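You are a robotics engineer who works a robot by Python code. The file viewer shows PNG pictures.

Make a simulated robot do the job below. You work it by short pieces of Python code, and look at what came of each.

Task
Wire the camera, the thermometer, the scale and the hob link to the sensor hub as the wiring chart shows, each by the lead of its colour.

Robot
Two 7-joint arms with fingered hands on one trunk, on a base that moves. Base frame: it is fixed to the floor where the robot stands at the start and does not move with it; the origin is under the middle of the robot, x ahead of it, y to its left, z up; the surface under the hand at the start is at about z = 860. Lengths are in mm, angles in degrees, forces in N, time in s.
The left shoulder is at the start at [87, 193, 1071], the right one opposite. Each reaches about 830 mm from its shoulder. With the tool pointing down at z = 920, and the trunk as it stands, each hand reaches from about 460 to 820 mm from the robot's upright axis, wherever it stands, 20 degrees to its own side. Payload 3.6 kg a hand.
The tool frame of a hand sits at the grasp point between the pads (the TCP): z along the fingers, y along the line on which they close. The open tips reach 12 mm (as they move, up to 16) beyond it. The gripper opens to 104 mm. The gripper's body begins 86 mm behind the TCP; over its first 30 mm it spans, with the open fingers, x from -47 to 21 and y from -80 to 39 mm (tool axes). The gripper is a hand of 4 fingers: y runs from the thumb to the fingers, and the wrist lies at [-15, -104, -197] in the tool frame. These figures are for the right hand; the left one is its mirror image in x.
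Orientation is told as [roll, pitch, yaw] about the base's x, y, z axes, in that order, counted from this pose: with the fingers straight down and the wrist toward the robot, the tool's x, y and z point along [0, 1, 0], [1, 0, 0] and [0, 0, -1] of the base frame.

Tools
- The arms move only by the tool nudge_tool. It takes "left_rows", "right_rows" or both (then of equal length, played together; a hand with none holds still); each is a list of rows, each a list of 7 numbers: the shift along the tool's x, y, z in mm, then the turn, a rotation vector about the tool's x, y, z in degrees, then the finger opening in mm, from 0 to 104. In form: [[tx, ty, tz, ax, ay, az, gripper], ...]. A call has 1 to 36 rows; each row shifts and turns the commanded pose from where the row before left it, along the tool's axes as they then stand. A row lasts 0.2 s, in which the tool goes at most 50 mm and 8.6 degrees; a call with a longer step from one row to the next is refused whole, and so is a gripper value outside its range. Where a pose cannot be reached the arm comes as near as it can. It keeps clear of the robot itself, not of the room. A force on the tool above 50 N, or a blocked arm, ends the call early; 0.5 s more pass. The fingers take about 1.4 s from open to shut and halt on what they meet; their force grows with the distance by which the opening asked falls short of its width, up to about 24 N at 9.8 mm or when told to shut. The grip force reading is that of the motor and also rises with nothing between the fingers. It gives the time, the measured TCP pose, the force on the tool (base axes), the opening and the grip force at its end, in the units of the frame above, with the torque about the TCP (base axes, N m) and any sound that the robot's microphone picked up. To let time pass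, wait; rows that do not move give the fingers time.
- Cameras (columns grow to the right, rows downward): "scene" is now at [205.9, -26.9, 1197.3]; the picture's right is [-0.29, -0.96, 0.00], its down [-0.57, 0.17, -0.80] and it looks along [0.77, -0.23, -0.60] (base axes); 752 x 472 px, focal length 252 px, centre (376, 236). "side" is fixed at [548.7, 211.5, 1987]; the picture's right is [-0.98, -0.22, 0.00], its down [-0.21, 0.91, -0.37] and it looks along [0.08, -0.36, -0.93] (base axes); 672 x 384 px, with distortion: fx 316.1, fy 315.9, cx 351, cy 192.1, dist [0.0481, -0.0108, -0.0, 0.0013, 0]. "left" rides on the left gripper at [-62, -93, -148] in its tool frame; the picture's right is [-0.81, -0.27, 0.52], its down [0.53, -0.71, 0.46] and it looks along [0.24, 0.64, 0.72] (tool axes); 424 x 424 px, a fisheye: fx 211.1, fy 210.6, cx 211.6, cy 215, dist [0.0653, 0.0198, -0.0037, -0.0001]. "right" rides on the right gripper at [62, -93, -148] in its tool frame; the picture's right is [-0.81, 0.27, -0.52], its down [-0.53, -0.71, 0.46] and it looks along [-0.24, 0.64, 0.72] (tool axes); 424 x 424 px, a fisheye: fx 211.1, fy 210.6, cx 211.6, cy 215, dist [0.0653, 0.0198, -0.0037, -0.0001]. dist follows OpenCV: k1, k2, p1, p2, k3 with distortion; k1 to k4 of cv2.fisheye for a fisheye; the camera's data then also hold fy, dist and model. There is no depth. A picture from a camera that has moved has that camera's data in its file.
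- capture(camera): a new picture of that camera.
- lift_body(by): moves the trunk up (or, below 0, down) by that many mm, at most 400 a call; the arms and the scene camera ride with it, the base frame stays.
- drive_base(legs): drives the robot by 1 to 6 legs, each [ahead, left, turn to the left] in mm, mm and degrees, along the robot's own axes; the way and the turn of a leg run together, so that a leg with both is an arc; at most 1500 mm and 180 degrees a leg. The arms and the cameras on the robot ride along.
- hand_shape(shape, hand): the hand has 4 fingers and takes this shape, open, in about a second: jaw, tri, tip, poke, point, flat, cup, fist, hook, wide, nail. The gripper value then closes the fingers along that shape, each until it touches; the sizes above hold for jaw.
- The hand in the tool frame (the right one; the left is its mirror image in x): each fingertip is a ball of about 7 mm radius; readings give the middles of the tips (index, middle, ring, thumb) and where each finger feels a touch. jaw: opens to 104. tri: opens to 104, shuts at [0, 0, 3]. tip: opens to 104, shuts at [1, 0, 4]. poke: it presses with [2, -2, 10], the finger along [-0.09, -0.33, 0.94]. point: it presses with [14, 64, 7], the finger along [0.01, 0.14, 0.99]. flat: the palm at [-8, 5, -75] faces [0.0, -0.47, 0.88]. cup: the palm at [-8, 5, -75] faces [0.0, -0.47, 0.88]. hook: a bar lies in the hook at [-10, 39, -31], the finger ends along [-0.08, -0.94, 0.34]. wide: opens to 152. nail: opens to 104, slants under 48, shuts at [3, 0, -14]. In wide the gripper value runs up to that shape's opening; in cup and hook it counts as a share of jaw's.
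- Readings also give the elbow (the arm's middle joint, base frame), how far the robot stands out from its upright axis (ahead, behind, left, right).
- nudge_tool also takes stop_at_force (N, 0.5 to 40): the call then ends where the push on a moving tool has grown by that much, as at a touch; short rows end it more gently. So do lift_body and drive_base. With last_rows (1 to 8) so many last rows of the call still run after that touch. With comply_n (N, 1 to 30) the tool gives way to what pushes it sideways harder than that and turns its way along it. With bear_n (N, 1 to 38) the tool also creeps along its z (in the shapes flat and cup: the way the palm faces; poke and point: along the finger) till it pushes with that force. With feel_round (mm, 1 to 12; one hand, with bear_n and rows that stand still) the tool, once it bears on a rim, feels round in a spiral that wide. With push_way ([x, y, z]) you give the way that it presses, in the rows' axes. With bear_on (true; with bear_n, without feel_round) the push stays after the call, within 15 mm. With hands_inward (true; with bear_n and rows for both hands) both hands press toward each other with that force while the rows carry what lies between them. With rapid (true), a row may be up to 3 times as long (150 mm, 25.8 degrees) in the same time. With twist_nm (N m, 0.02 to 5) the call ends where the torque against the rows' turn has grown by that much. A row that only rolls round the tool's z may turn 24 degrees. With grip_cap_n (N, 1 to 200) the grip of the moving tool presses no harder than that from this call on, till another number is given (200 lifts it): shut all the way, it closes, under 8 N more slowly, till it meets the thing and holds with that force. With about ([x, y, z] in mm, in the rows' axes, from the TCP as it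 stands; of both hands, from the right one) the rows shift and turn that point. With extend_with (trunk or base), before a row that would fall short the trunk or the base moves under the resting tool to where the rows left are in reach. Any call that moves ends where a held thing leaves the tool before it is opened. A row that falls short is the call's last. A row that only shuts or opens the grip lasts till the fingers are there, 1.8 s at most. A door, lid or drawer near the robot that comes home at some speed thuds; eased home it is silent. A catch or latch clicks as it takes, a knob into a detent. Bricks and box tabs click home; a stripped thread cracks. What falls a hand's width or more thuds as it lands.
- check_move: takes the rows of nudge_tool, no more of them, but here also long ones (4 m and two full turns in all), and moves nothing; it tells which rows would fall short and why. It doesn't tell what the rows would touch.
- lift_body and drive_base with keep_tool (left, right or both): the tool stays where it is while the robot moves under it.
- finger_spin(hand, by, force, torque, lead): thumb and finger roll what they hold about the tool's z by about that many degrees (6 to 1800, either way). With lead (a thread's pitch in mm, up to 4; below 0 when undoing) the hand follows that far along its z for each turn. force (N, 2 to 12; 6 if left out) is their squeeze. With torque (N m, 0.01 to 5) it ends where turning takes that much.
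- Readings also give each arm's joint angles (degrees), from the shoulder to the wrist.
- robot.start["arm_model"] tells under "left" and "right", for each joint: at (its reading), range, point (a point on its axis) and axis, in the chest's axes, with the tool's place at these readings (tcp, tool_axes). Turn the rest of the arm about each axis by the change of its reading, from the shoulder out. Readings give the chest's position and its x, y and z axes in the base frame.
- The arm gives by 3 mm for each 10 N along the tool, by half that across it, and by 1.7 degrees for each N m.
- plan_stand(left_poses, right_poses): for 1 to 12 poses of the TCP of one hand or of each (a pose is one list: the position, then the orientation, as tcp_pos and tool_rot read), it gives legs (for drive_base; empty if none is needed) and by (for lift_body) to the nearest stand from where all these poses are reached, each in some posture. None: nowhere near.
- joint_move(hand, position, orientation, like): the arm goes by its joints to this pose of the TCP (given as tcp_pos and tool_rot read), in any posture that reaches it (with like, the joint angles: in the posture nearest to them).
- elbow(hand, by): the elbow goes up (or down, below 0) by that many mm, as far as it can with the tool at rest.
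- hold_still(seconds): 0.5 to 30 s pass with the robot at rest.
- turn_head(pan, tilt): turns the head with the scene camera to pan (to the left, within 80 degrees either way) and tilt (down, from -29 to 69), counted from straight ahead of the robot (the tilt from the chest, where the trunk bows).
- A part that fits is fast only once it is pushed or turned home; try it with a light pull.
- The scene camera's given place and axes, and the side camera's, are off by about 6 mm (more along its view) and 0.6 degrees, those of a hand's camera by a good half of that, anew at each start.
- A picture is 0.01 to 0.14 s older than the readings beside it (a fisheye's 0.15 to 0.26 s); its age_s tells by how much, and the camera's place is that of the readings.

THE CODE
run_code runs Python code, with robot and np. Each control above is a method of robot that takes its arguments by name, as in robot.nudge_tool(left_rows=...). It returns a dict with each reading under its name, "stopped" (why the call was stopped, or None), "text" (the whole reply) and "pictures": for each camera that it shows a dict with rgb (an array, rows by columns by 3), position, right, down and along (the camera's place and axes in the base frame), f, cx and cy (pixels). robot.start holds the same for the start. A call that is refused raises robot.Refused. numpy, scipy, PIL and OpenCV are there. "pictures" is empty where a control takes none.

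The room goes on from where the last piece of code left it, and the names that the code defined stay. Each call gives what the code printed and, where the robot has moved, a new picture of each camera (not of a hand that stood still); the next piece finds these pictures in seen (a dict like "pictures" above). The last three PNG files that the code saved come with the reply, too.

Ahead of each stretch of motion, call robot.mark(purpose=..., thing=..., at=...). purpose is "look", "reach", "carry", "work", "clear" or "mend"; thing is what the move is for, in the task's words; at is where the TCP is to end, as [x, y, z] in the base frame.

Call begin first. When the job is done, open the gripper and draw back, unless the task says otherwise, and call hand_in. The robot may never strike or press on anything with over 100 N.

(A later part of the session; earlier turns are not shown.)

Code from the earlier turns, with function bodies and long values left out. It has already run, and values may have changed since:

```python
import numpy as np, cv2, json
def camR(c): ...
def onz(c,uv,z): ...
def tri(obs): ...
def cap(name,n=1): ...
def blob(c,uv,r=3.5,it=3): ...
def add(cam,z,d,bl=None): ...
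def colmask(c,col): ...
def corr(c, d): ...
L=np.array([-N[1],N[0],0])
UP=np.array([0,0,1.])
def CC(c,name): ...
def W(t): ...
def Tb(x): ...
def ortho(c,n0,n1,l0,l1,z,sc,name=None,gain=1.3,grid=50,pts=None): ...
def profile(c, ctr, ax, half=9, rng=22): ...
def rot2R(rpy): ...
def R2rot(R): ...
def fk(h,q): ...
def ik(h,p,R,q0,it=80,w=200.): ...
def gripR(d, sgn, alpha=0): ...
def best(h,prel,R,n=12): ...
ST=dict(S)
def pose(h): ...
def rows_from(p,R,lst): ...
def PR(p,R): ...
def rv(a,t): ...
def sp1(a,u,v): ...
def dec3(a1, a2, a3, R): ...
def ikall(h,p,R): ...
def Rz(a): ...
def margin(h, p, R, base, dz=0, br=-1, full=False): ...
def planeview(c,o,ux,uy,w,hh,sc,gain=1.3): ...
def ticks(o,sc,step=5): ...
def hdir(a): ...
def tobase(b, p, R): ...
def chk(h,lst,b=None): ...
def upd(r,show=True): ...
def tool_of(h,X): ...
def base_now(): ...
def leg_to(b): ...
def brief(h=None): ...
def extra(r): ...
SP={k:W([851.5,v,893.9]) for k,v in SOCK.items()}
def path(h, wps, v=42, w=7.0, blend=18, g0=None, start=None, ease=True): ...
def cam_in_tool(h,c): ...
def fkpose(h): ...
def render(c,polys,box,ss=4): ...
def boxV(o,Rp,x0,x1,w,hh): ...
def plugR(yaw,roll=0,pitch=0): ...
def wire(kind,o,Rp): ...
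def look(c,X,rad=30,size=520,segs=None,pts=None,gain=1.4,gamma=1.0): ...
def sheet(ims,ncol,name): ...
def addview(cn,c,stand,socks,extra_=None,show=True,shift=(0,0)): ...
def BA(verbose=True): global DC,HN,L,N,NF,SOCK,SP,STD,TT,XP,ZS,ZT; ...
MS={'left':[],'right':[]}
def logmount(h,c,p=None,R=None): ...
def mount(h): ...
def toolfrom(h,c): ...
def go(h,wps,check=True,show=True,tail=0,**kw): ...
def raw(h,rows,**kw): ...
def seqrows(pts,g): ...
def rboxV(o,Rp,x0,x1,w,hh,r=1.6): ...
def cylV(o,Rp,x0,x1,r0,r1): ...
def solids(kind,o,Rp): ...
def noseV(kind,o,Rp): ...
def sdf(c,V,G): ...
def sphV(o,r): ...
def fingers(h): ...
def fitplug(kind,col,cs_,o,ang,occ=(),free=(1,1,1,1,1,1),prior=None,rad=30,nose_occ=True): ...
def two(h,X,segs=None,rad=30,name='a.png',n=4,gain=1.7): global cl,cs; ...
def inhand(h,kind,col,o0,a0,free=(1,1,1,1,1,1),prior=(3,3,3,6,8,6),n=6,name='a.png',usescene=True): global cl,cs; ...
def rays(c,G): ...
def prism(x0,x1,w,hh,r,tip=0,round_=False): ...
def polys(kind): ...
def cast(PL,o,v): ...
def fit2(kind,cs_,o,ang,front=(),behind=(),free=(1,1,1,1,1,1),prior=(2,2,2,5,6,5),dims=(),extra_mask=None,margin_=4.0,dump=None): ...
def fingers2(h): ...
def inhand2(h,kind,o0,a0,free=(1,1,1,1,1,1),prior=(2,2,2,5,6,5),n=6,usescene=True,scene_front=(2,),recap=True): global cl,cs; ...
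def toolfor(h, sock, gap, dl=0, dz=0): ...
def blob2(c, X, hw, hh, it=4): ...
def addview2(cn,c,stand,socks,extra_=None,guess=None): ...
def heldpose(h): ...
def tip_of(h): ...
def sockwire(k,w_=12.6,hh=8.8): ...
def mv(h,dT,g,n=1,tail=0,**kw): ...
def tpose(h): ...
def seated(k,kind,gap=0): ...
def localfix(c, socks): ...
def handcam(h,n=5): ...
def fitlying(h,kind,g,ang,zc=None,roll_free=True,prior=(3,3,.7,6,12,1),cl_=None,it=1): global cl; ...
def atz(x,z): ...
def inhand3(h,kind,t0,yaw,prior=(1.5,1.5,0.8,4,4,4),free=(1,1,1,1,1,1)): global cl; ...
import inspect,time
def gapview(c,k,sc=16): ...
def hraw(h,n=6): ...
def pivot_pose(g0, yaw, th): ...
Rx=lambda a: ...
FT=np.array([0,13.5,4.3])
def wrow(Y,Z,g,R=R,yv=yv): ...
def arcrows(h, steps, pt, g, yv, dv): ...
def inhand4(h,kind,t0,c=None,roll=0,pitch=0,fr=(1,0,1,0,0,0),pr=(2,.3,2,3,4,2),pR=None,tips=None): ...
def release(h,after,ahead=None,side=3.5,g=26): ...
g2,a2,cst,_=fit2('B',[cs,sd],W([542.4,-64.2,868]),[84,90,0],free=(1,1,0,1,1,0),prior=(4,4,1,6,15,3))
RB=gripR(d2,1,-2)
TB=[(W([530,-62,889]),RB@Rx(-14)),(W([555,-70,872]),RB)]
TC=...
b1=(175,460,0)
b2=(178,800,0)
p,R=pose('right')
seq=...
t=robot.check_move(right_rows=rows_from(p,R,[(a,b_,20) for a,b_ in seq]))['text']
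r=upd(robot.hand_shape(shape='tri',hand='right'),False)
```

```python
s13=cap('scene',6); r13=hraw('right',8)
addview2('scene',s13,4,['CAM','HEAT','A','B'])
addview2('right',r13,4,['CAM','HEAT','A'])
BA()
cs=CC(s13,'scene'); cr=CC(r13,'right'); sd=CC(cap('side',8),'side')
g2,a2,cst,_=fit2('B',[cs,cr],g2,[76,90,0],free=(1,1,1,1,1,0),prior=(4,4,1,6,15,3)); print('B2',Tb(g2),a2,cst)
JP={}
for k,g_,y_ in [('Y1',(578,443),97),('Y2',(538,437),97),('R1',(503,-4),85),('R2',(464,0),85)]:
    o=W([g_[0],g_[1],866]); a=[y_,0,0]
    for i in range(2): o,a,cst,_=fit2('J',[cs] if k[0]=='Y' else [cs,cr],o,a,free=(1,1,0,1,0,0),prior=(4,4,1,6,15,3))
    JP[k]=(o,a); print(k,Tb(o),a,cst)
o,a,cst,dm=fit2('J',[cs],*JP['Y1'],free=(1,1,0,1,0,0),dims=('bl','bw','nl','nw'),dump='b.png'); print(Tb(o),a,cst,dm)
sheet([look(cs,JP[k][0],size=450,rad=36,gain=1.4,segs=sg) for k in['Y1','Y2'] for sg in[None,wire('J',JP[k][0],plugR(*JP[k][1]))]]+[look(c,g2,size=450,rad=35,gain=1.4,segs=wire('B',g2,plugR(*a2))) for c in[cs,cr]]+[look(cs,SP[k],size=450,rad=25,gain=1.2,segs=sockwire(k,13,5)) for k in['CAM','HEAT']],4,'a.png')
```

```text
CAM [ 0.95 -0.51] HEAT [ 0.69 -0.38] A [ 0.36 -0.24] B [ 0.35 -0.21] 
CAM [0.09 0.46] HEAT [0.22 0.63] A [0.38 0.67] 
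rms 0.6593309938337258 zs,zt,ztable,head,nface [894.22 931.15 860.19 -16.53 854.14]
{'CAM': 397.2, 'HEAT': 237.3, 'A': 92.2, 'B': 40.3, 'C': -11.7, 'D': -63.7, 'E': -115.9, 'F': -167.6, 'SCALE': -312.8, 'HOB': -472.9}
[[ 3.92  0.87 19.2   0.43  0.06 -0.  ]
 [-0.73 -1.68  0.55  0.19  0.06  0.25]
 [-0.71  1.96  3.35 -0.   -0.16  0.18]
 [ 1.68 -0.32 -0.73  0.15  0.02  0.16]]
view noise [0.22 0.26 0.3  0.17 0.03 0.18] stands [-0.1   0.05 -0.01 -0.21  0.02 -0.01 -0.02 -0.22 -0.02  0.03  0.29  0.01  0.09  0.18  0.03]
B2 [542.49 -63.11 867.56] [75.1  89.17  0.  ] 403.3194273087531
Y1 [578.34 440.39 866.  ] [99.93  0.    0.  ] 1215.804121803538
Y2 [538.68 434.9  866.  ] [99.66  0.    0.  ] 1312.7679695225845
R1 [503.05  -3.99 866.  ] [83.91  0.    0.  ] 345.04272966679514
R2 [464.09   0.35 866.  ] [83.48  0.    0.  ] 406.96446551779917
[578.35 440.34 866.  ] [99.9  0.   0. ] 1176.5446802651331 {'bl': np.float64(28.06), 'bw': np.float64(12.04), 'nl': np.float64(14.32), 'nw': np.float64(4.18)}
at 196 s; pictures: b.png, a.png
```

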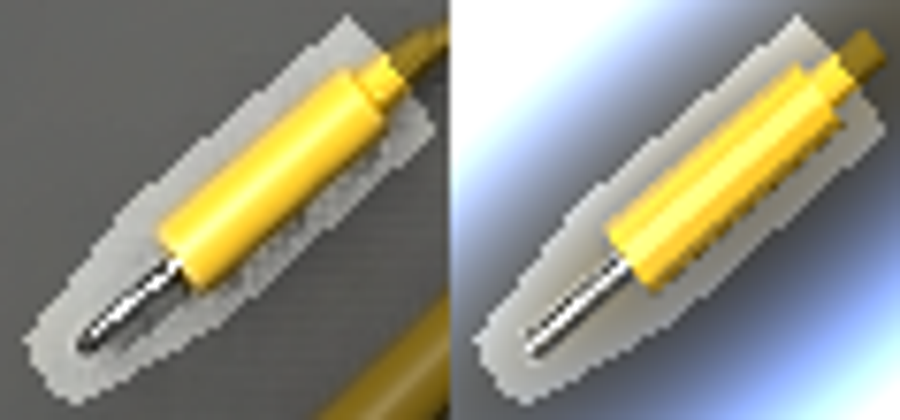

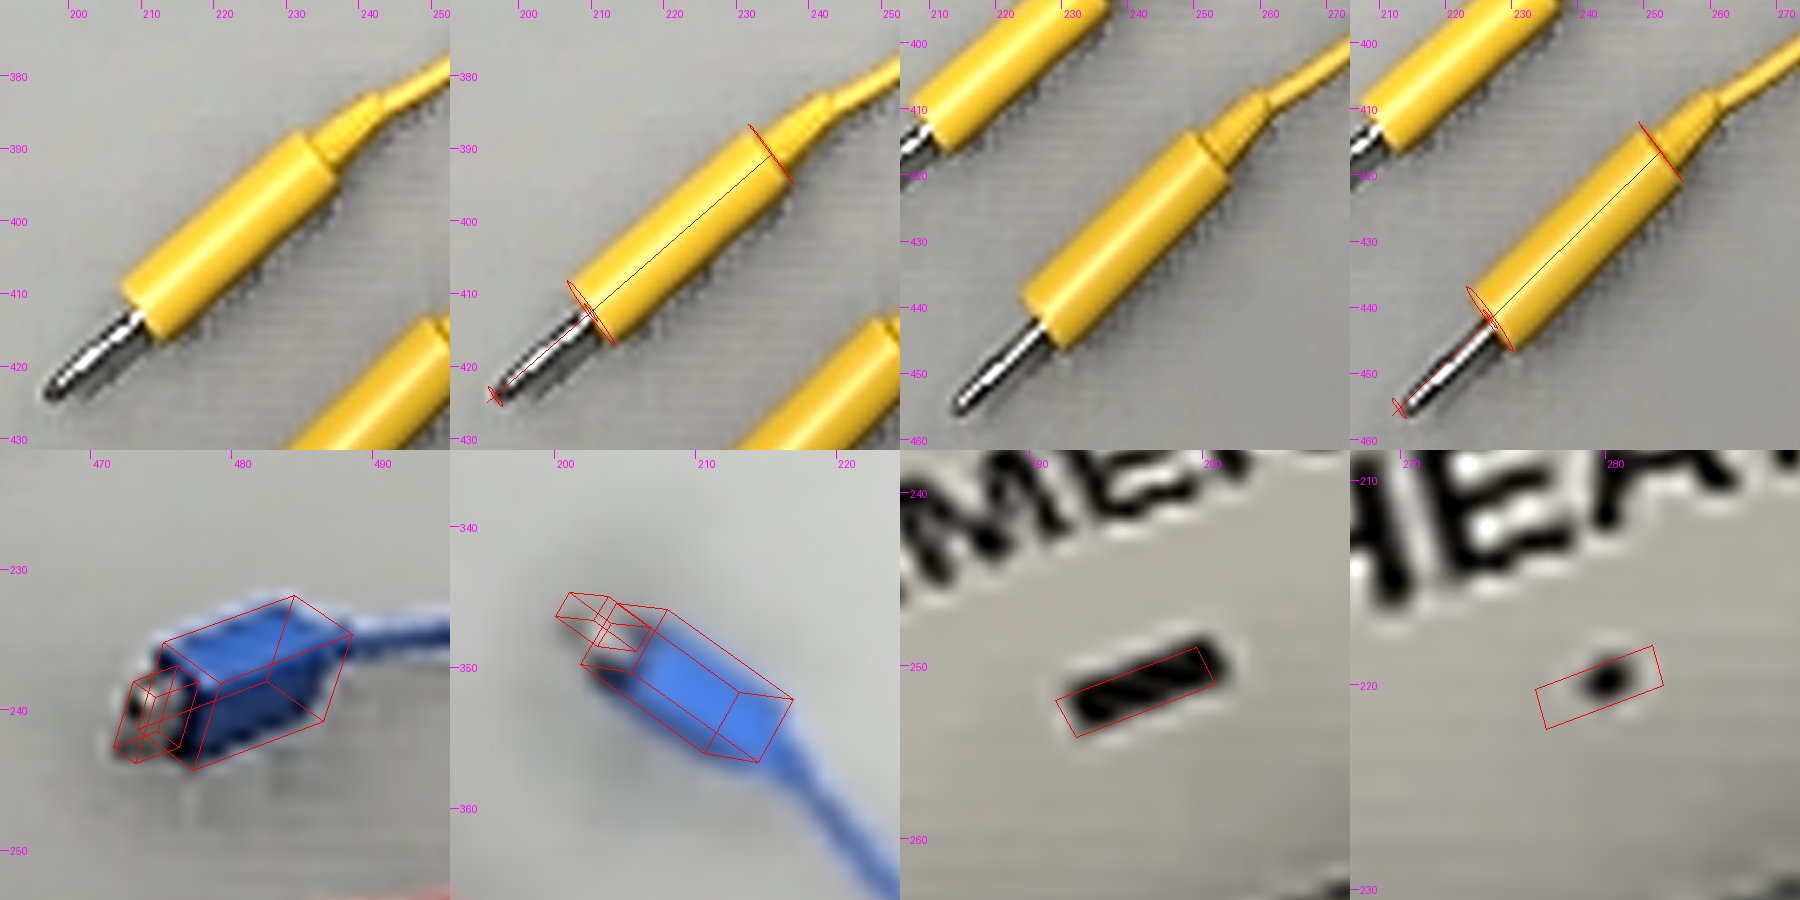

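```python
d2=hdir(75.3); y2=hdir(75.3-90); RB=gripR(d2,1,-2)@Rx(-14)
fh=atz(g2-1.5*y2-2.5*d2,890); ph=fh-RB@FT
p,R=tpose('right')
robot.mark(purpose='reach',thing='blue lead, plug for the camera',at=[float(x) for x in ph])
r=go('right',[(ph+UP*55+L*15,RB,16),(ph,RB,13)],blend=20,tail=1)
if r:
    p,R=tpose('right'); print('fingers',[Tb(p+R@np.array(a)) for a in ST['right_fingertips']],'want',Tb(fh))
    cl=handcam('right',8); F=fingers2('right')
    g3,a3,cst,_=fit2('B',[cl],atz(g2,867.9),[75.3,90,0],front=[F],behind=[[]],free=(1,1,0,0,0,0),prior=(3,3,1,5,5,5),dump='b.png'); print(Tb(g3),cst,'shift along d,y',(g3-g2)@d2,(g3-g2)@y2)
    two('right',g3,wire('B',g3,plugR(*a3)))
```

```text
> right joints allow a turn about the tool's z of: [60.0, -190.0]
t 199.0 stopped: None base [178.1 471.7   0. ] chest [370.3, 381.5, 1079.9]
right tcp(T) [528.65 -60.82 891.6 ] rot [-2.1, -13.9, -30.6] F(T) [ 0.02  0.63 -0.4 ] M [0.   0.02 0.  ] w 13.4 gf 0.1
  tips [[8.5, 13.1, 3.4], [-8.3, 11.9, 3.3], [-25.4, -6.6, -56.4], [-0.8, -10.8, 1.7]] q [16.8, 38.8, 65.3, 124.4, 58.0, -88.8, -5.8] elbow(T) [204.33  62.62 847.4 ]
  true tcp [529.   -60.32 891.19] err [2.26 1.21 0.29] rot err [-0.04  0.09  0.09]
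fingers [array([544.23, -55.52, 890.74]), array([538.85, -71.47, 891.15]), array([503.75, -78.  , 945.23]), array([519.01, -58.7 , 886.98])] want [540.4  -65.15 890.  ]
[544.67 -63.03 867.9 ] 176.22246684659422 shift along d,y 0.6304929924345061 2.087106666492822
at 199 s; pictures: scene, right, side, b.png, a.png
```

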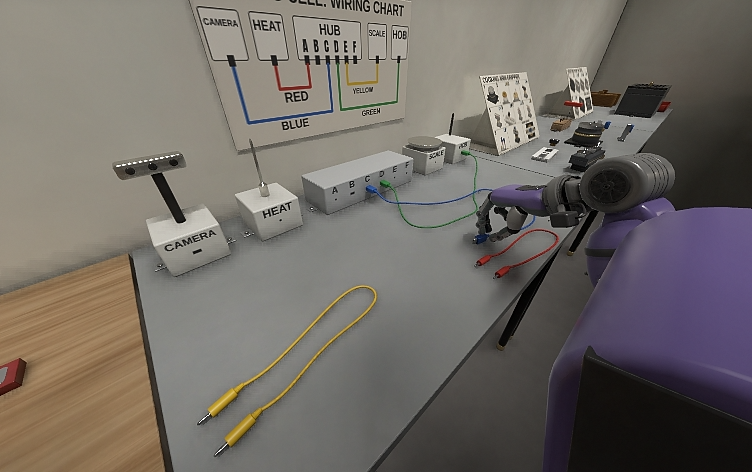

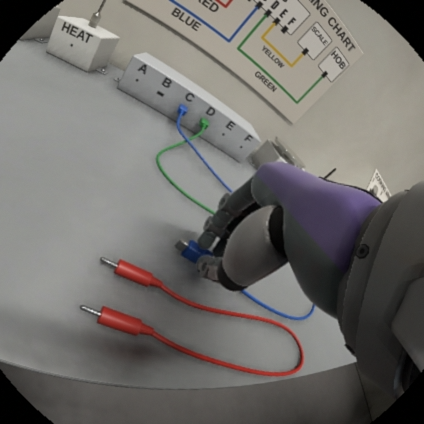

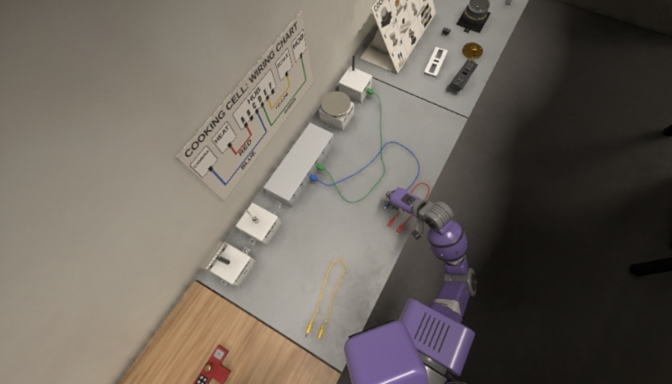

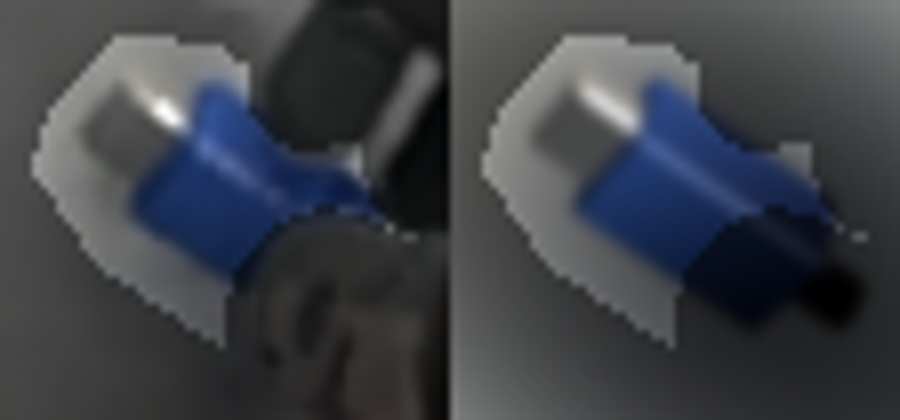

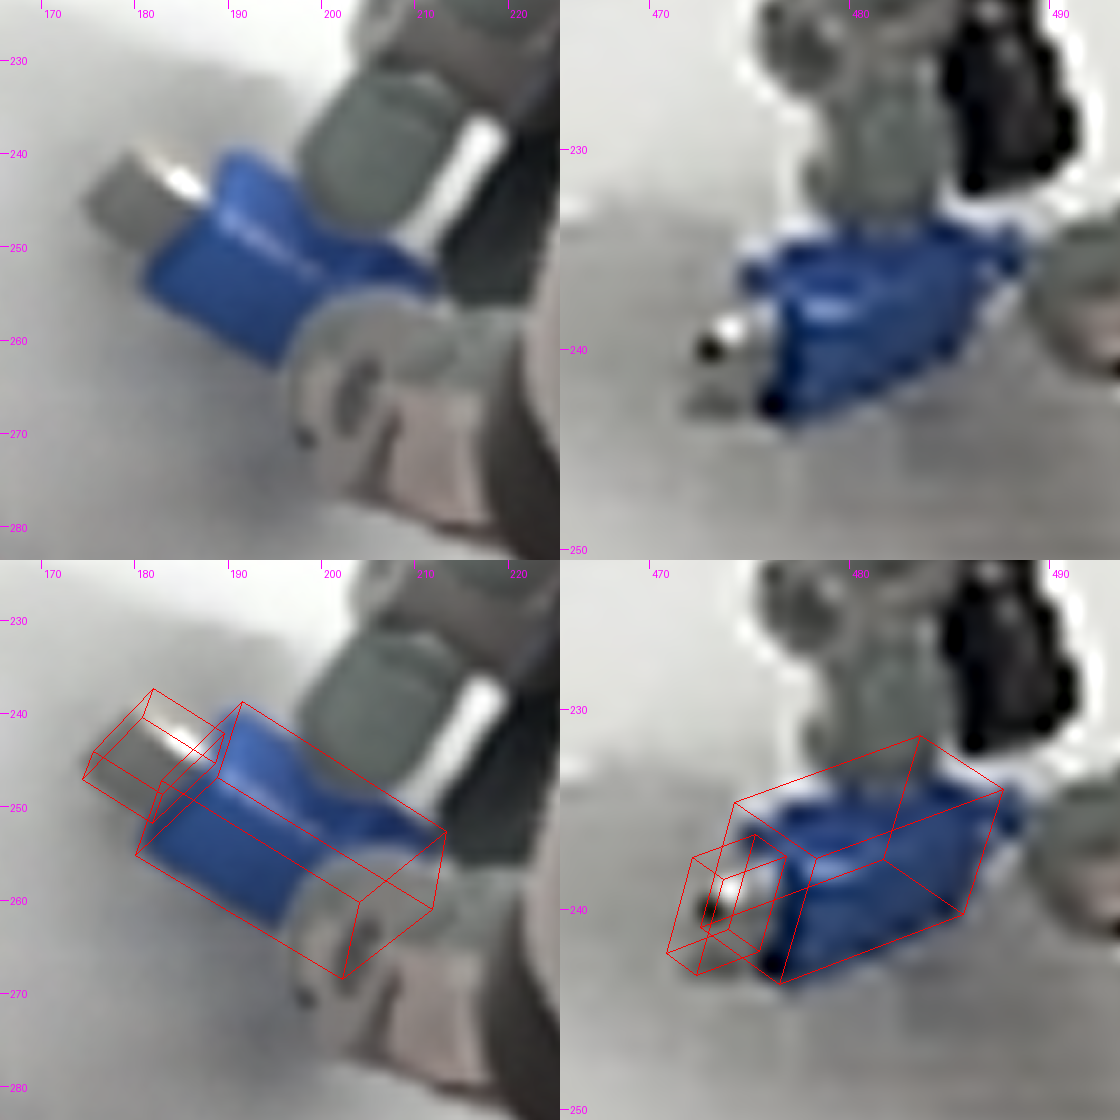

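```python
rr=robot.capture(camera='right'); print([k for k in rr if k!='pictures'][:30]); print(rr.get('right_fingertips'))
def circ(c,X,r_):
    Rc=camR(c); v=X-c['position']; v/=np.linalg.norm(v); e1=np.cross(v,UP); e1/=np.linalg.norm(e1); e2=np.cross(v,e1)
    P=[X+r_*(np.cos(a)*e1+np.sin(a)*e2) for a in np.radians(np.arange(0,361,15))]; return [(P[i],P[i+1]) for i in range(len(P)-1)]
def tipview(h,c,tips,size=520,rad=26):
    p,R=tpose(h); T_=[p+R@np.array(tips[i]) for i in(0,1,3)]
    return look(c,p+R@np.array([0,0,4.]),size=size,rad=rad,gain=1.9,gamma=0.8,segs=sum([circ(c,X,7) for X in T_],[]))
tr=rr.get('right_fingertips') or [[8.7,13.6,4],[-8.6,13.2,4],[0,0,0],[-0.5,-14.3,3]]
cr=handcam('right',8); cl_=handcam('left',8); cs=CC(cap('scene',8),'scene')
from PIL import ImageOps
sheet([tipview('left',cl_,ST['left_fingertips']),tipview('right',cr,tr),tipview('right',cs,tr,rad=40)],3,'a.png')
l14=hraw('right',8); addview2('right',l14,4,['HEAT','A','B','E','F'])
```

```text
['stopped', 'text', 'taken']
None
HEAT [ 1.19 -0.97] A [ 0.93 -0.67] B [ 0.95 -0.59] E [ 0.46 -0.5 ] F [ 0.4  -0.34]
at 199 s; pictures: a.png
```

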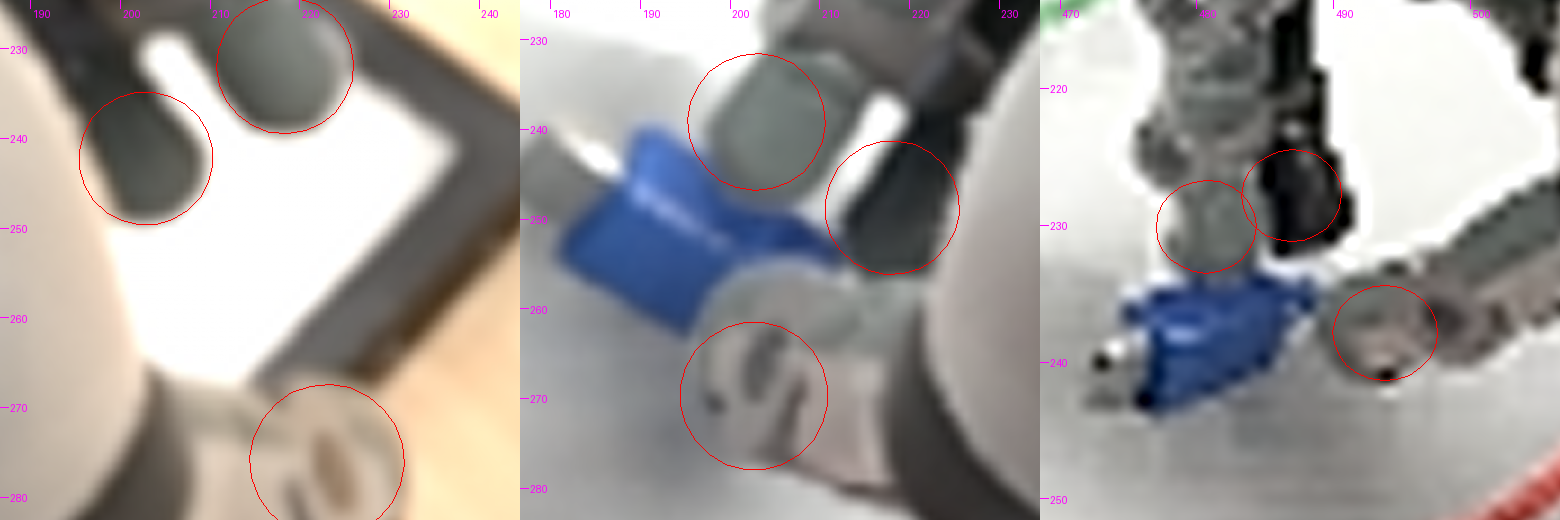

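```python
r=upd(robot.hold_still(seconds=0.5),False); brief('right')
cr=handcam('right',8); cs=CC(cap('scene',8),'scene')
sheet([tipview('left',cl_,ST['left_fingertips']),tipview('right',cr,ST['right_fingertips']),tipview('right',cs,ST['right_fingertips'],rad=40)],3,'a.png')
print(mount('right'),mount('left'),len(MS['right']))
```

```text
t 199.5 stopped: None base [178.1 471.7   0. ] chest [370.3, 381.5, 1079.8]
right tcp(T) [528.71 -60.7  891.9 ] rot [-2.1, -14.0, -30.6] F(T) [ 0.28 -0.23 -0.3 ] M [ 0.   -0.01  0.02] w 13.5 gf 0.0
  tips [[9.3, 12.7, 4.0], [-9.3, 12.5, 3.6], [-25.3, -7.1, -55.4], [0.4, -13.7, 3.7]] q [16.8, 38.8, 65.3, 124.4, 58.0, -88.9, -5.8] elbow(T) [204.33  62.62 847.4 ]
(array([  61.62,  -92.67, -147.4 ]), array([[-0.81, -0.53, -0.24],
       [ 0.28, -0.71,  0.64],
       [-0.52,  0.46,  0.73]])) (array([ -62.21,  -92.12, -147.96]), array([[-0.81,  0.53,  0.24],
       [-0.28, -0.71,  0.64],
       [ 0.52,  0.45,  0.72]])) 5
at 200 s; pictures: scene, side, a.png
```

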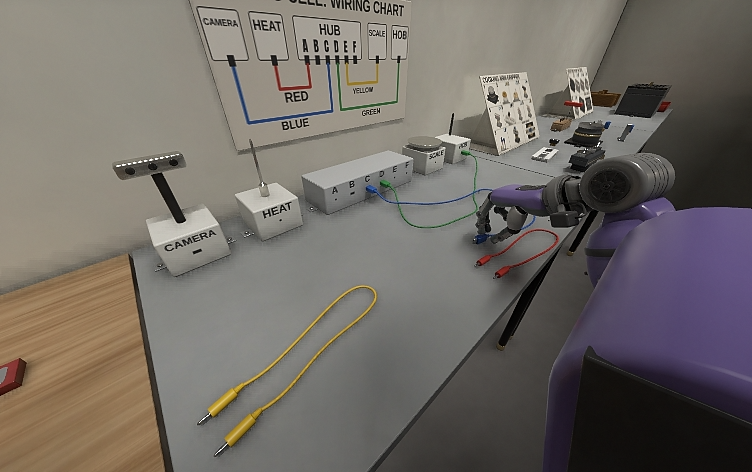

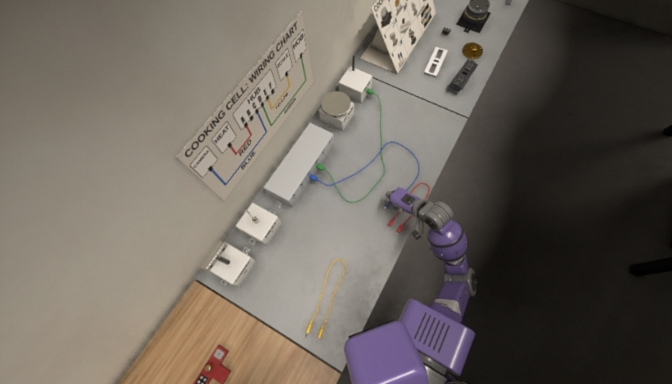

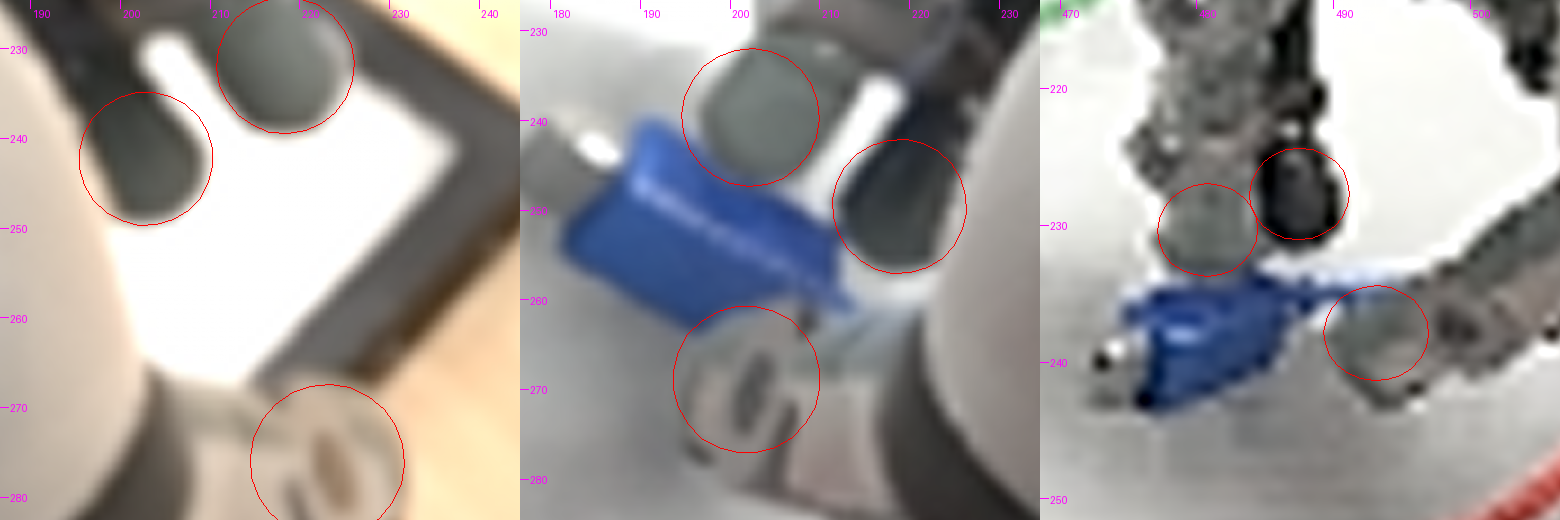

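```python
BA(False)
cr=handcam('right',8); cs=CC(cap('scene',8),'scene'); F=fingers2('right'); p,R=tpose('right')
for cc in [[cr],[cs],[cr,cs]]:
    g3,a3,cst,_=fit2('B',cc,atz(g2,868.0),[75.3,90,0],front=[F]*len(cc),behind=[[]]*len(cc),free=(1,1,int(len(cc)>1),1,0,0),prior=(3,3,1,3,5,5))
    fm=p+R@np.mean(np.array(ST['right_fingertips'])[:2],0)
    print(Tb(g3),a3,round(cst),'fingers rel plug: d',(fm-g3)@d2,'y',(fm-g3)@y2,'z',(fm-g3)[2])
```

```text
[544.53 -64.26 868.  ] [76.75 90.    0.  ] 184 fingers rel plug: d -0.8944195133823105 y -2.7658557564800312 z 22.906537516706408
[543.2  -65.04 868.  ] [76.05 90.    0.  ] 126 fingers rel plug: d 0.19828269308430677 y -1.6715192841475204 z 22.906537516706408
[544.   -63.85 868.44] [76.5 90.   0. ] 311 fingers rel plug: d -1.1552468237905993 y -2.1479859131663317 z 22.468267818644563
at 200 s; pictures: none, as the robot has not moved
```

```python
d2=hdir(76.3); y2=hdir(76.3-90); p,R=tpose('right')
robot.mark(purpose='work',thing='roll the blue plug flat',at=[float(x) for x in atz(g3+y2*12-d2*2.5,872.5)])
dn=[float(x) for x in R.T@-UP]
def wr(v,g): return [float(x) for x in R.T@v]+[0,0,0,g]
r=upd(robot.nudge_tool(right_rows=[wr(-d2*1.0+y2*1.1-UP*3.0,13),wr(-d2*0.5+y2*0.5-UP*2.5,13)]),False)
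r=raw('right',[wr(-UP*1.5,13)]+[[0,0,0,0,0,0,13]]*4,bear_n=4,push_way=dn)
def frel(h,g):
    p,R=tpose(h); print('tips rel plug (d,y,Z)',[np.round([(p+R@np.array(a)-g)@d2,(p+R@np.array(a)-g)@y2,(p+R@np.array(a))[2]-860],1).tolist() for a in np.array(ST[h+'_fingertips'])[[0,1,3]]])
frel('right',g3)
if ST['right_wrist_force'][2]>2:
    A1=[(2.2,0.4),(2.2,0.3),(2.2,0.2),(2.2,0),(2.3,-0.2),(2.3,-0.4),(2.3,-0.7),(2.1,-1.0)]
    r=raw('right',arcrows('right',[(0,a,b_,0,0) for a,b_ in A1],FT,13,y2,d2)); frel('right',g3)
    g4,a4=fitlying('right','B',g3+y2*9,[76,135,0],it=3,prior=(3,3,.7,4,15,1))
    two('right',g4,wire('B',g4,plugR(*a4)))
else: two('right',g3)
```

```text
> left_mean force: [0.19, 0.2, -0.13]
  > right_mean force: [-0.41, -0.29, 4.44]
  > right_touch: [[13.0, 14.0, 11.2], -, -, -]
  > right joints allow a turn about the tool's z of: [70.0, -190.0]
t 201.7 stopped: None base [178.8 471.5  -0.1] chest [369.1, 381.4, 1080.3]
right tcp(T) [528.58 -63.54 885.3 ] rot [-2.1, -14.4, -30.6] F(T) [-0.69 -0.83  4.8 ] M [ 0.05 -0.08 -0.05] w 13.4 gf 0.0
  tips [[9.3, 12.7, 4.0], [-7.6, 13.9, 4.0], [-25.3, -7.1, -55.4], [0.4, -13.7, 3.7]] q [16.6, 38.1, 64.9, 123.8, 57.6, -87.6, -6.7] elbow(T) [202.77  64.72 844.8 ]
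  true tcp [528.72 -63.49 884.93]
tips rel plug (d,y,Z) [[5.8, -1.5, 23.9], [-11.1, -0.6, 24.8], [-2.9, -27.3, 17.9]]
  > right_touch: [[9.6, 8.4, 6.7], [-8.2, 7.8, 7.5], -, -]
  > right joints allow a turn about the tool's z of: [70.0, -190.0]
t 203.8 stopped: None base [178.8 471.5  -0.1] chest [369.3, 381.1, 1080.2]
right tcp(T) [546.78 -68.7  881.3 ] rot [-2.1, -14.1, -30.6] F(T) [ 0.62 -0.34  0.2 ] M [-0.01 -0.02 -0.02] w 14.0 gf 0.0
  tips [[9.1, 14.1, 3.8], [-9.4, 13.8, 3.7], [-25.3, -7.1, -55.4], [0.4, -13.7, 3.7]] q [18.1, 39.9, 61.3, 121.3, 55.9, -85.8, -5.8] elbow(T) [211.26  55.75 849.4 ]
  true tcp [546.53 -68.05 881.47]
tips rel plug (d,y,Z) [[5.4, 18.2, 20.9], [-13.1, 17.6, 21.6], [-3.1, -8.9, 14.5]]
plug [551.34 -67.24 868.48] [ 75.87 143.05   0.  ] 299 in tool [ 2.46  1.17 13.6 ]
at 204 s; pictures: scene, right, side, a.png
```

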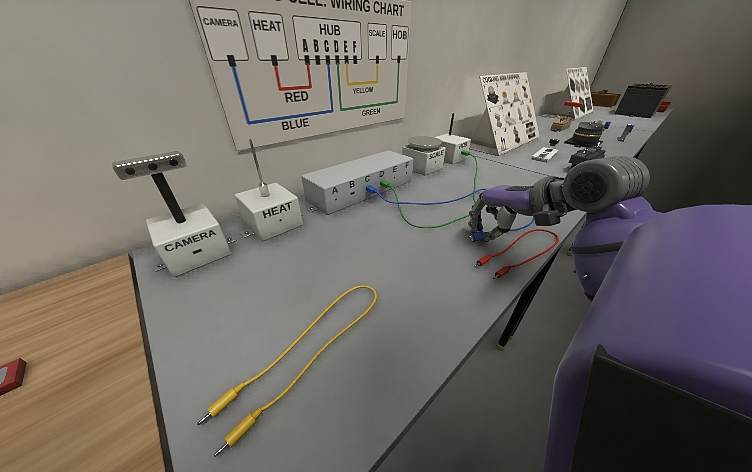

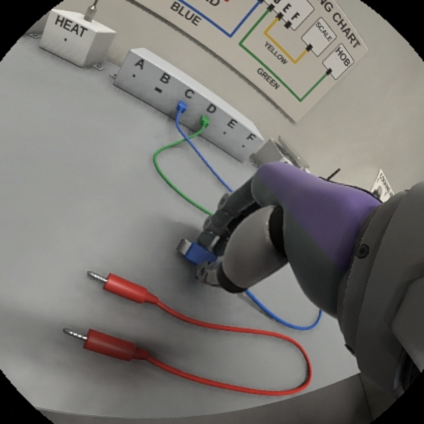

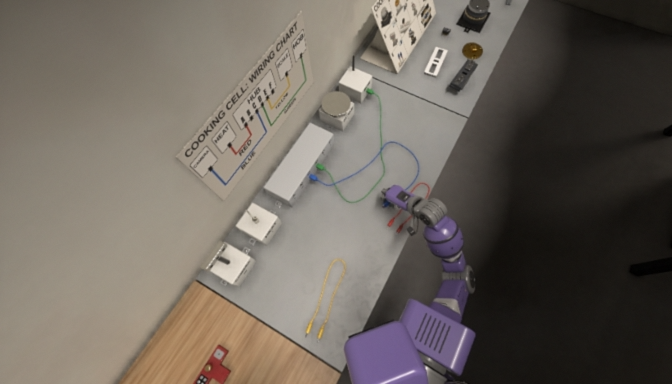

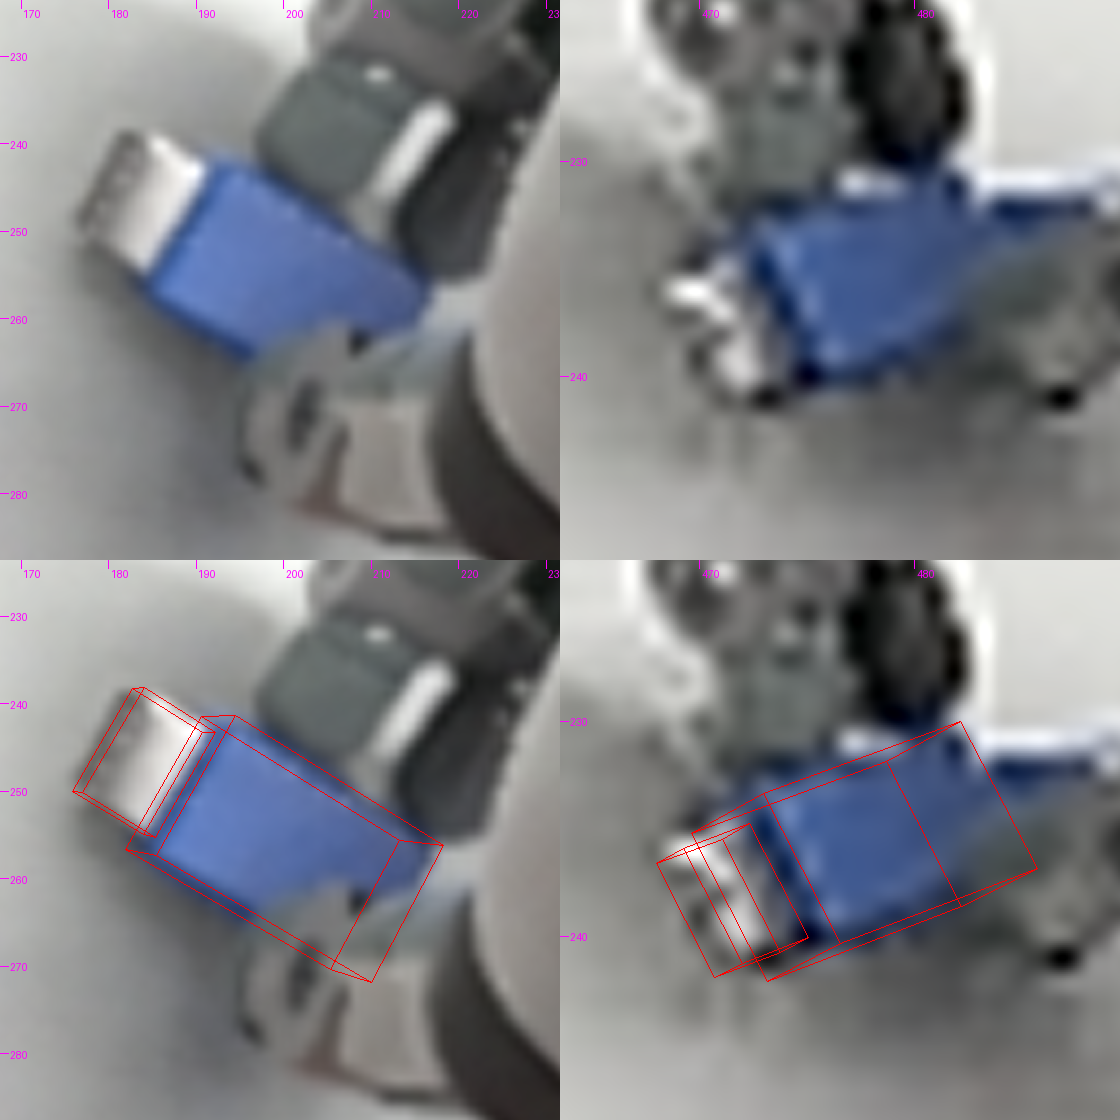

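```python
def sim2d(traj,th0,n=240,seed=0,T=None,f0=None,t0=None,err=0.7):
    # traj: list of (t, fingerY, fingerZ, thumbY, thumbZ); plug pivot corner at Y=1.8*th0
    rg=np.random.default_rng(seed); U=lambda a,b:rg.uniform(a,b,n)
    muf=U(.5,1.2); mut=U(.35,.9); tau=U(1,6); Rf=U(6.2,7.2); ky=U(.4,.9); kz=U(2,3.3)
    eY=rg.normal(0,err,n); eZ=rg.normal(0,err*.6,n); eT=rg.normal(0,err,n)
    th=np.full(n,np.radians(th0)); c=np.array([1.8*th-3.9*np.cos(th)+6.4*np.sin(th),1.8+3.9*np.sin(th)+6.4*np.cos(th)]); v=np.zeros((2,n)); w=np.zeros(n)
    tr=np.array(traj,float); dt=2.5e-4; m=2e-5; I=m*35; mf=3e-5; kc=25.; kt=15.
    P=[np.array([tr[0,1]+eY,tr[0,2]+eZ]),np.array([tr[0,3]+eY+eT,tr[0,4]+eZ])]; V=[np.zeros((2,n)),np.zeros((2,n))]
    s=np.zeros((6,n)); ts=np.arange(0,tr[-1,0],dt); C=np.array([np.interp(ts,tr[:,0],tr[:,i]) for i in range(1,5)]).T; Fm=np.zeros(n)
    for k,t in enumerate(ts):
        u=np.array([np.sin(th),np.cos(th)]); q=np.array([np.cos(th),-np.sin(th)])
        F=np.array([-2e-4*v[0]*5,-0.1-2e-4*v[1]*5]); M=-tau*np.clip(th/0.8,-1,1)*min(1,t/0.1)-0.03*w   # M>0 tips forward
        j=0
        for a in(-6.4,6.4):
            for b_ in(-3.9,3.9):
                r=a*u+b_*q; pen=1.8-(c[1]+r[1]); rz=r[1]-1.8; vy=v[0]+w*rz; vz=v[1]-w*r[0]
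                fn=np.clip(kc*pen-0.01*vz,0,None)*(pen>0); s[j]=np.clip(s[j]-kt*vy*dt,-mut*fn,mut*fn)
                F[0]+=s[j]; F[1]+=fn; M+=s[j]*rz-fn*r[0]; j+=1
        for i in range(2):
            d_=P[i]-c; a=np.clip((d_*u).sum(0),-6.4,6.4); b_=np.clip((d_*q).sum(0),-3.9,3.9); r=a*u+b_*q; e=d_-r; ln=np.hypot(*e)+1e-9; nn=e/ln; pen=Rf+1.8-ln; r=r+1.8*nn
            vr=V[i]-np.array([v[0]+w*r[1],v[1]-w*r[0]]); tt=np.array([nn[1],-nn[0]])
            fn=np.clip(kc*.6*pen-0.01*(vr*nn).sum(0),0,None)*(pen>0); s[4+i]=np.clip(s[4+i]+kt*(vr*tt).sum(0)*dt,-muf*fn,muf*fn)
            f=-fn*nn+s[4+i]*tt; F+=f; M+=f[0]*r[1]-f[1]*r[0]
            g=np.array([ky*(C[k,2*i]+eY+(eT if i else 0)-P[i][0]),kz*(C[k,2*i+1]+eZ-P[i][1])])-f-0.012*V[i]
            g[1]+=kc*np.clip((9 if i else 7.5)-P[i][1],0,None); V[i]+=g/mf*dt; P[i]+=V[i]*dt; Fm=np.maximum(Fm,fn)
        v+=F/m*dt; w+=M/I*dt; c+=v*dt; th+=w*dt
    return np.degrees(th),c,Fm,dict(muf=muf,mut=mut,tau=tau,Rf=Rf,eY=eY,eZ=eZ)
def mk(pts,Dd=27.4,dt=0.35):
    out=[(0,)+(pts[0][0],pts[0][1],pts[0][0]-Dd*np.cos(np.radians(pts[0][2])),pts[0][1]-Dd*np.sin(np.radians(pts[0][2])))]
    for i,(y,z,ro) in enumerate(pts+[pts[-1]]): out.append((0.1+i*dt,y,z,y-Dd*np.cos(np.radians(ro)),z-Dd*np.sin(np.radians(ro))))
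    return out
cands={'arc':[(14,21.2,14),(17,17.5,12),(19.5,13.5,8),(20,11,4),(20,8.7,0)],
 'down':[(14,21.2,14),(14.5,17.5,14),(15.5,14.5,11),(16,11.5,5),(16,8.7,0)],
 'back':[(14,21.2,14),(11,18.5,14),(13,15,12),(15,11.5,5),(15,8.7,0)],
 'thumbfirst':[(14,21.2,14),(13.5,20.5,24),(14,16.5,15),(15,12.5,7),(15.5,8.7,0)],
 'thumbfirst2':[(14,21.2,14),(12,19.5,21),(13.5,16,14),(15.5,12.5,7),(16.5,8.7,0)]}
t0=time.time()
for k,pts in cands.items():
    th,c,Fm,pr=sim2d(mk(pts),53)
    print(k,'flat(<10)',np.mean(np.abs(th-90)<10).round(2),'<20',np.mean(np.abs(th-90)<20).round(2),'pct',np.percentile(th,[5,25,50,75]).round(0),'cY',np.median(c[0]).round(1),'Fmax',np.percentile(Fm,[50,95]).round(1),round(time.time()-t0))
```

```text
arc flat(<10) 0.01 <20 0.01 pct [0. 0. 0. 0.] cY 4.7 Fmax [ 1.6 13.2] 2
down flat(<10) 0.01 <20 0.01 pct [-0.  0.  0.  0.] cY 1.1 Fmax [ 0.8 13.2] 4
back flat(<10) 0.01 <20 0.02 pct [-0. -0.  0.  0.] cY 0.3 Fmax [ 1.5 13.2] 6
thumbfirst flat(<10) 0.01 <20 0.01 pct [-0. -0.  0.  0.] cY 0.9 Fmax [ 0.7 13.2] 8
thumbfirst2 flat(<10) 0.01 <20 0.04 pct [-0.  0.  0.  0.] cY 1.3 Fmax [ 0.9 13.2] 10
at 204 s; pictures: none, as the robot has not moved
```

```python
src=inspect.getsource(sim2d).replace("M=-tau*np.clip(th/0.8,-1,1)*min(1,t/0.1)-0.03*w","M=-tau*0.6*(th-theq)-0.03*w-0.15*np.tanh(w*5)").replace("eY=rg.normal","theq=np.radians(U(45,75)); eY=rg.normal",1).replace("def sim2d","def sim2e").replace("err=0.7","err=0.4")
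exec(src)
cands.update({'arc2':[(14,21.2,14),(18,18.5,14),(20.5,15,11),(21,11.5,5),(20,8.7,0)],'arc3':[(14,21.2,14),(16,18.5,14),(18,15,11),(18.5,11.5,5),(18,8.7,0)]})
for k,pts in cands.items():
    th,c,Fm,pr=sim2e(mk(pts),53)
    print(k,'flat(<10)',np.mean(np.abs(th-90)<10).round(2),'<20',np.mean(np.abs(th-90)<20).round(2),'pct',np.percentile(th,[5,25,50,75]).round(0),'cY',np.median(c[0]).round(1),'Fmax',np.percentile(Fm,[50,95]).round(1),'fail muf,mut',pr['muf'][th<70].mean().round(2),pr['mut'][th<70].mean().round(2))
```

```text
arc flat(<10) 0.82 <20 0.82 pct [31. 90. 90. 90.] cY 6.6 Fmax [2.2 8.7] fail muf,mut 0.92 0.67
code124:6: RuntimeWarning: Mean of empty slice.
  print(k,'flat(<10)',np.mean(np.abs(th-90)<10).round(2),'<20',np.mean(np.abs(th-90)<20).round(2),'pct',np.percentile(th,[5,25,50,75]).round(0),'cY',np.median(c[0]).round(1),'Fmax',np.percentile(Fm,[50,95]).round(1),'fail muf,mut',pr['muf'][th<70].mean().round(2),pr['mut'][th<70].mean().round(2))
numpy/_core/_methods.py:144: RuntimeWarning: invalid value encountered in scalar divide
  ret = ret.dtype.type(ret / rcount)
down flat(<10) 0.82 <20 0.82 pct [90. 90. 90. 90.] cY 3.1 Fmax [ 3.8 11. ] fail muf,mut nan nan
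back flat(<10) 0.9 <20 0.9 pct [90. 90. 90. 90.] cY 1.3 Fmax [ 5.5 13.7] fail muf,mut nan nan
thumbfirst flat(<10) 0.82 <20 0.82 pct [90. 90. 90. 90.] cY 2.3 Fmax [ 4.4 12.7] fail muf,mut nan nan
thumbfirst2 flat(<10) 0.89 <20 0.89 pct [90. 90. 90. 90.] cY 2.4 Fmax [ 4.6 13. ] fail muf,mut nan nan
arc2 flat(<10) 0.77 <20 0.77 pct [26. 90. 90. 90.] cY 6.9 Fmax [2.4 8.1] fail muf,mut 0.89 0.66
arc3 flat(<10) 0.79 <20 0.8 pct [86. 90. 90. 90.] cY 5.0 Fmax [2.7 9.5] fail muf,mut 0.86 0.75
at 204 s; pictures: none, as the robot has not moved
```

```python
def rep(k,pts,Dd=27.4,fn=None,th0=53):
    th,c,Fm,pr=(fn or sim2e)(mk(pts,Dd),th0,n=300)
    bad=np.abs(th-90)>10
    print(k,'ok',np.mean(~bad).round(2),'over',np.mean(th>100).round(2),'under',np.mean(th<80).round(2),'bad th',np.percentile(th[bad],[10,50,90]).round(0) if bad.any() else '', {a:round(float(b_[bad].mean()),2) for a,b_ in pr.items()} if bad.any() else '','cY',np.percentile(c[0],[10,50,90]).round(1))
rep('down',cands['down']); rep('back',cands['back'])
rep('down stop',[(14,21.2,14),(14.5,17.5,14),(15.5,14.5,11)])
rep('down 2',[(14,21.2,14),(14.5,18,17),(15,15.5,14),(16,12,6),(16,9.5,1)])
rep('down 3',[(14,21.2,14),(14,18.5,19),(15,15.5,15),(16.5,12,7),(17,8.7,0)])
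rep('down 4',[(14,21.2,14),(14,18.5,19),(14,15.5,15),(14,12,7),(14,8.7,0)])
rep('down wide',cands['down'],30.4)
```

```text
down ok 0.84 over 0.16 under 0.0 bad th [130. 151. 162.] {'muf': 1.0, 'mut': 0.59, 'tau': 3.84, 'Rf': 6.59, 'eY': -0.03, 'eZ': 0.08} cY [2.2 3.  4.1]
back ok 0.91 over 0.09 under 0.0 bad th [137. 155. 163.] {'muf': 0.91, 'mut': 0.57, 'tau': 4.51, 'Rf': 6.62, 'eY': -0.05, 'eZ': 0.02} cY [0.6 1.2 2.3]
down stop ok 0.9 over 0.05 under 0.05 bad th [ 73.  90. 110.] {'muf': 0.82, 'mut': 0.57, 'tau': 4.48, 'Rf': 6.71, 'eY': 0.04, 'eZ': -0.1} cY [2.7 3.4 5.2]
down 2 ok 0.84 over 0.16 under 0.0 bad th [118. 145. 157.] {'muf': 0.98, 'mut': 0.58, 'tau': 3.87, 'Rf': 6.6, 'eY': -0.03, 'eZ': 0.07} cY [2.2 3.  4.3]
down 3 ok 0.87 over 0.13 under 0.0 bad th [137. 154. 162.] {'muf': 0.94, 'mut': 0.56, 'tau': 3.92, 'Rf': 6.59, 'eY': -0.08, 'eZ': 0.06} cY [2.8 3.4 4.4]
down 4 ok 0.82 over 0.18 under 0.0 bad th [127. 151. 158.] {'muf': 0.99, 'mut': 0.58, 'tau': 3.86, 'Rf': 6.6, 'eY': -0.0, 'eZ': 0.08} cY [0.2 0.9 2.2]
down wide ok 0.68 over 0.14 under 0.18 bad th [ 73.  80. 157.] {'muf': 0.86, 'mut': 0.6, 'tau': 4.33, 'Rf': 6.56, 'eY': 0.01, 'eZ': -0.0} cY [0.5 1.3 3.3]
at 204 s; pictures: none, as the robot has not moved
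```

```python
A2=[(0,0.3,-1.3,0,0),(0,0.3,-1.4,0,0),(0,0.4,-1.4,0.5,0),(0,0.4,-1.3,1,0),(0,0.3,-1.0,1,0)]
r=raw('right',arcrows('right',A2,FT,13,y2,d2)); frel('right',g3)
g5,a5=fitlying('right','B',g3+y2*8,[76,175,0],it=3,prior=(3,3,.7,4,15,1)); print('plug y',(g5-g3)@y2)
two('right',g5,wire('B',g5,plugR(*a5)))
```

```text
> right_touch: [[9.1, 8.5, 4.7], [-8.9, 9.1, 4.5], -, [-0.5, -9.2, 5.0]]
  > right joints allow a turn about the tool's z of: [70.0, -190.0]
t 205.3 stopped: None base [178.8 471.5  -0.1] chest [369.3, 381.1, 1080.2]
right tcp(T) [547.26 -67.83 877.8 ] rot [-2.0, -11.8, -30.8] F(T) [ 1.44 -0.3   2.5 ] M [0.02 0.01 0.01] w 13.7 gf 5.0
  tips [[8.2, 14.9, 3.2], [-9.4, 13.8, 3.7], [-25.3, -7.1, -55.4], [-0.4, -14.6, 2.9]] q [18.1, 41.3, 59.8, 120.3, 55.6, -86.9, -4.7] elbow(T) [215.85  53.25 853.2 ]
  true tcp [548.17 -67.27 877.36]
tips rel plug (d,y,Z) [[5.6, 20.2, 17.0], [-12.0, 19.0, 16.9], [-2.7, -8.8, 11.6]]
plug [552.66 -66.41 867.82] [ 76.65 152.3    0.  ] 269 in tool [ 2.29  2.1  10.12]
plug y 9.015968380677874
at 205 s; pictures: scene, right, side, a.png
```

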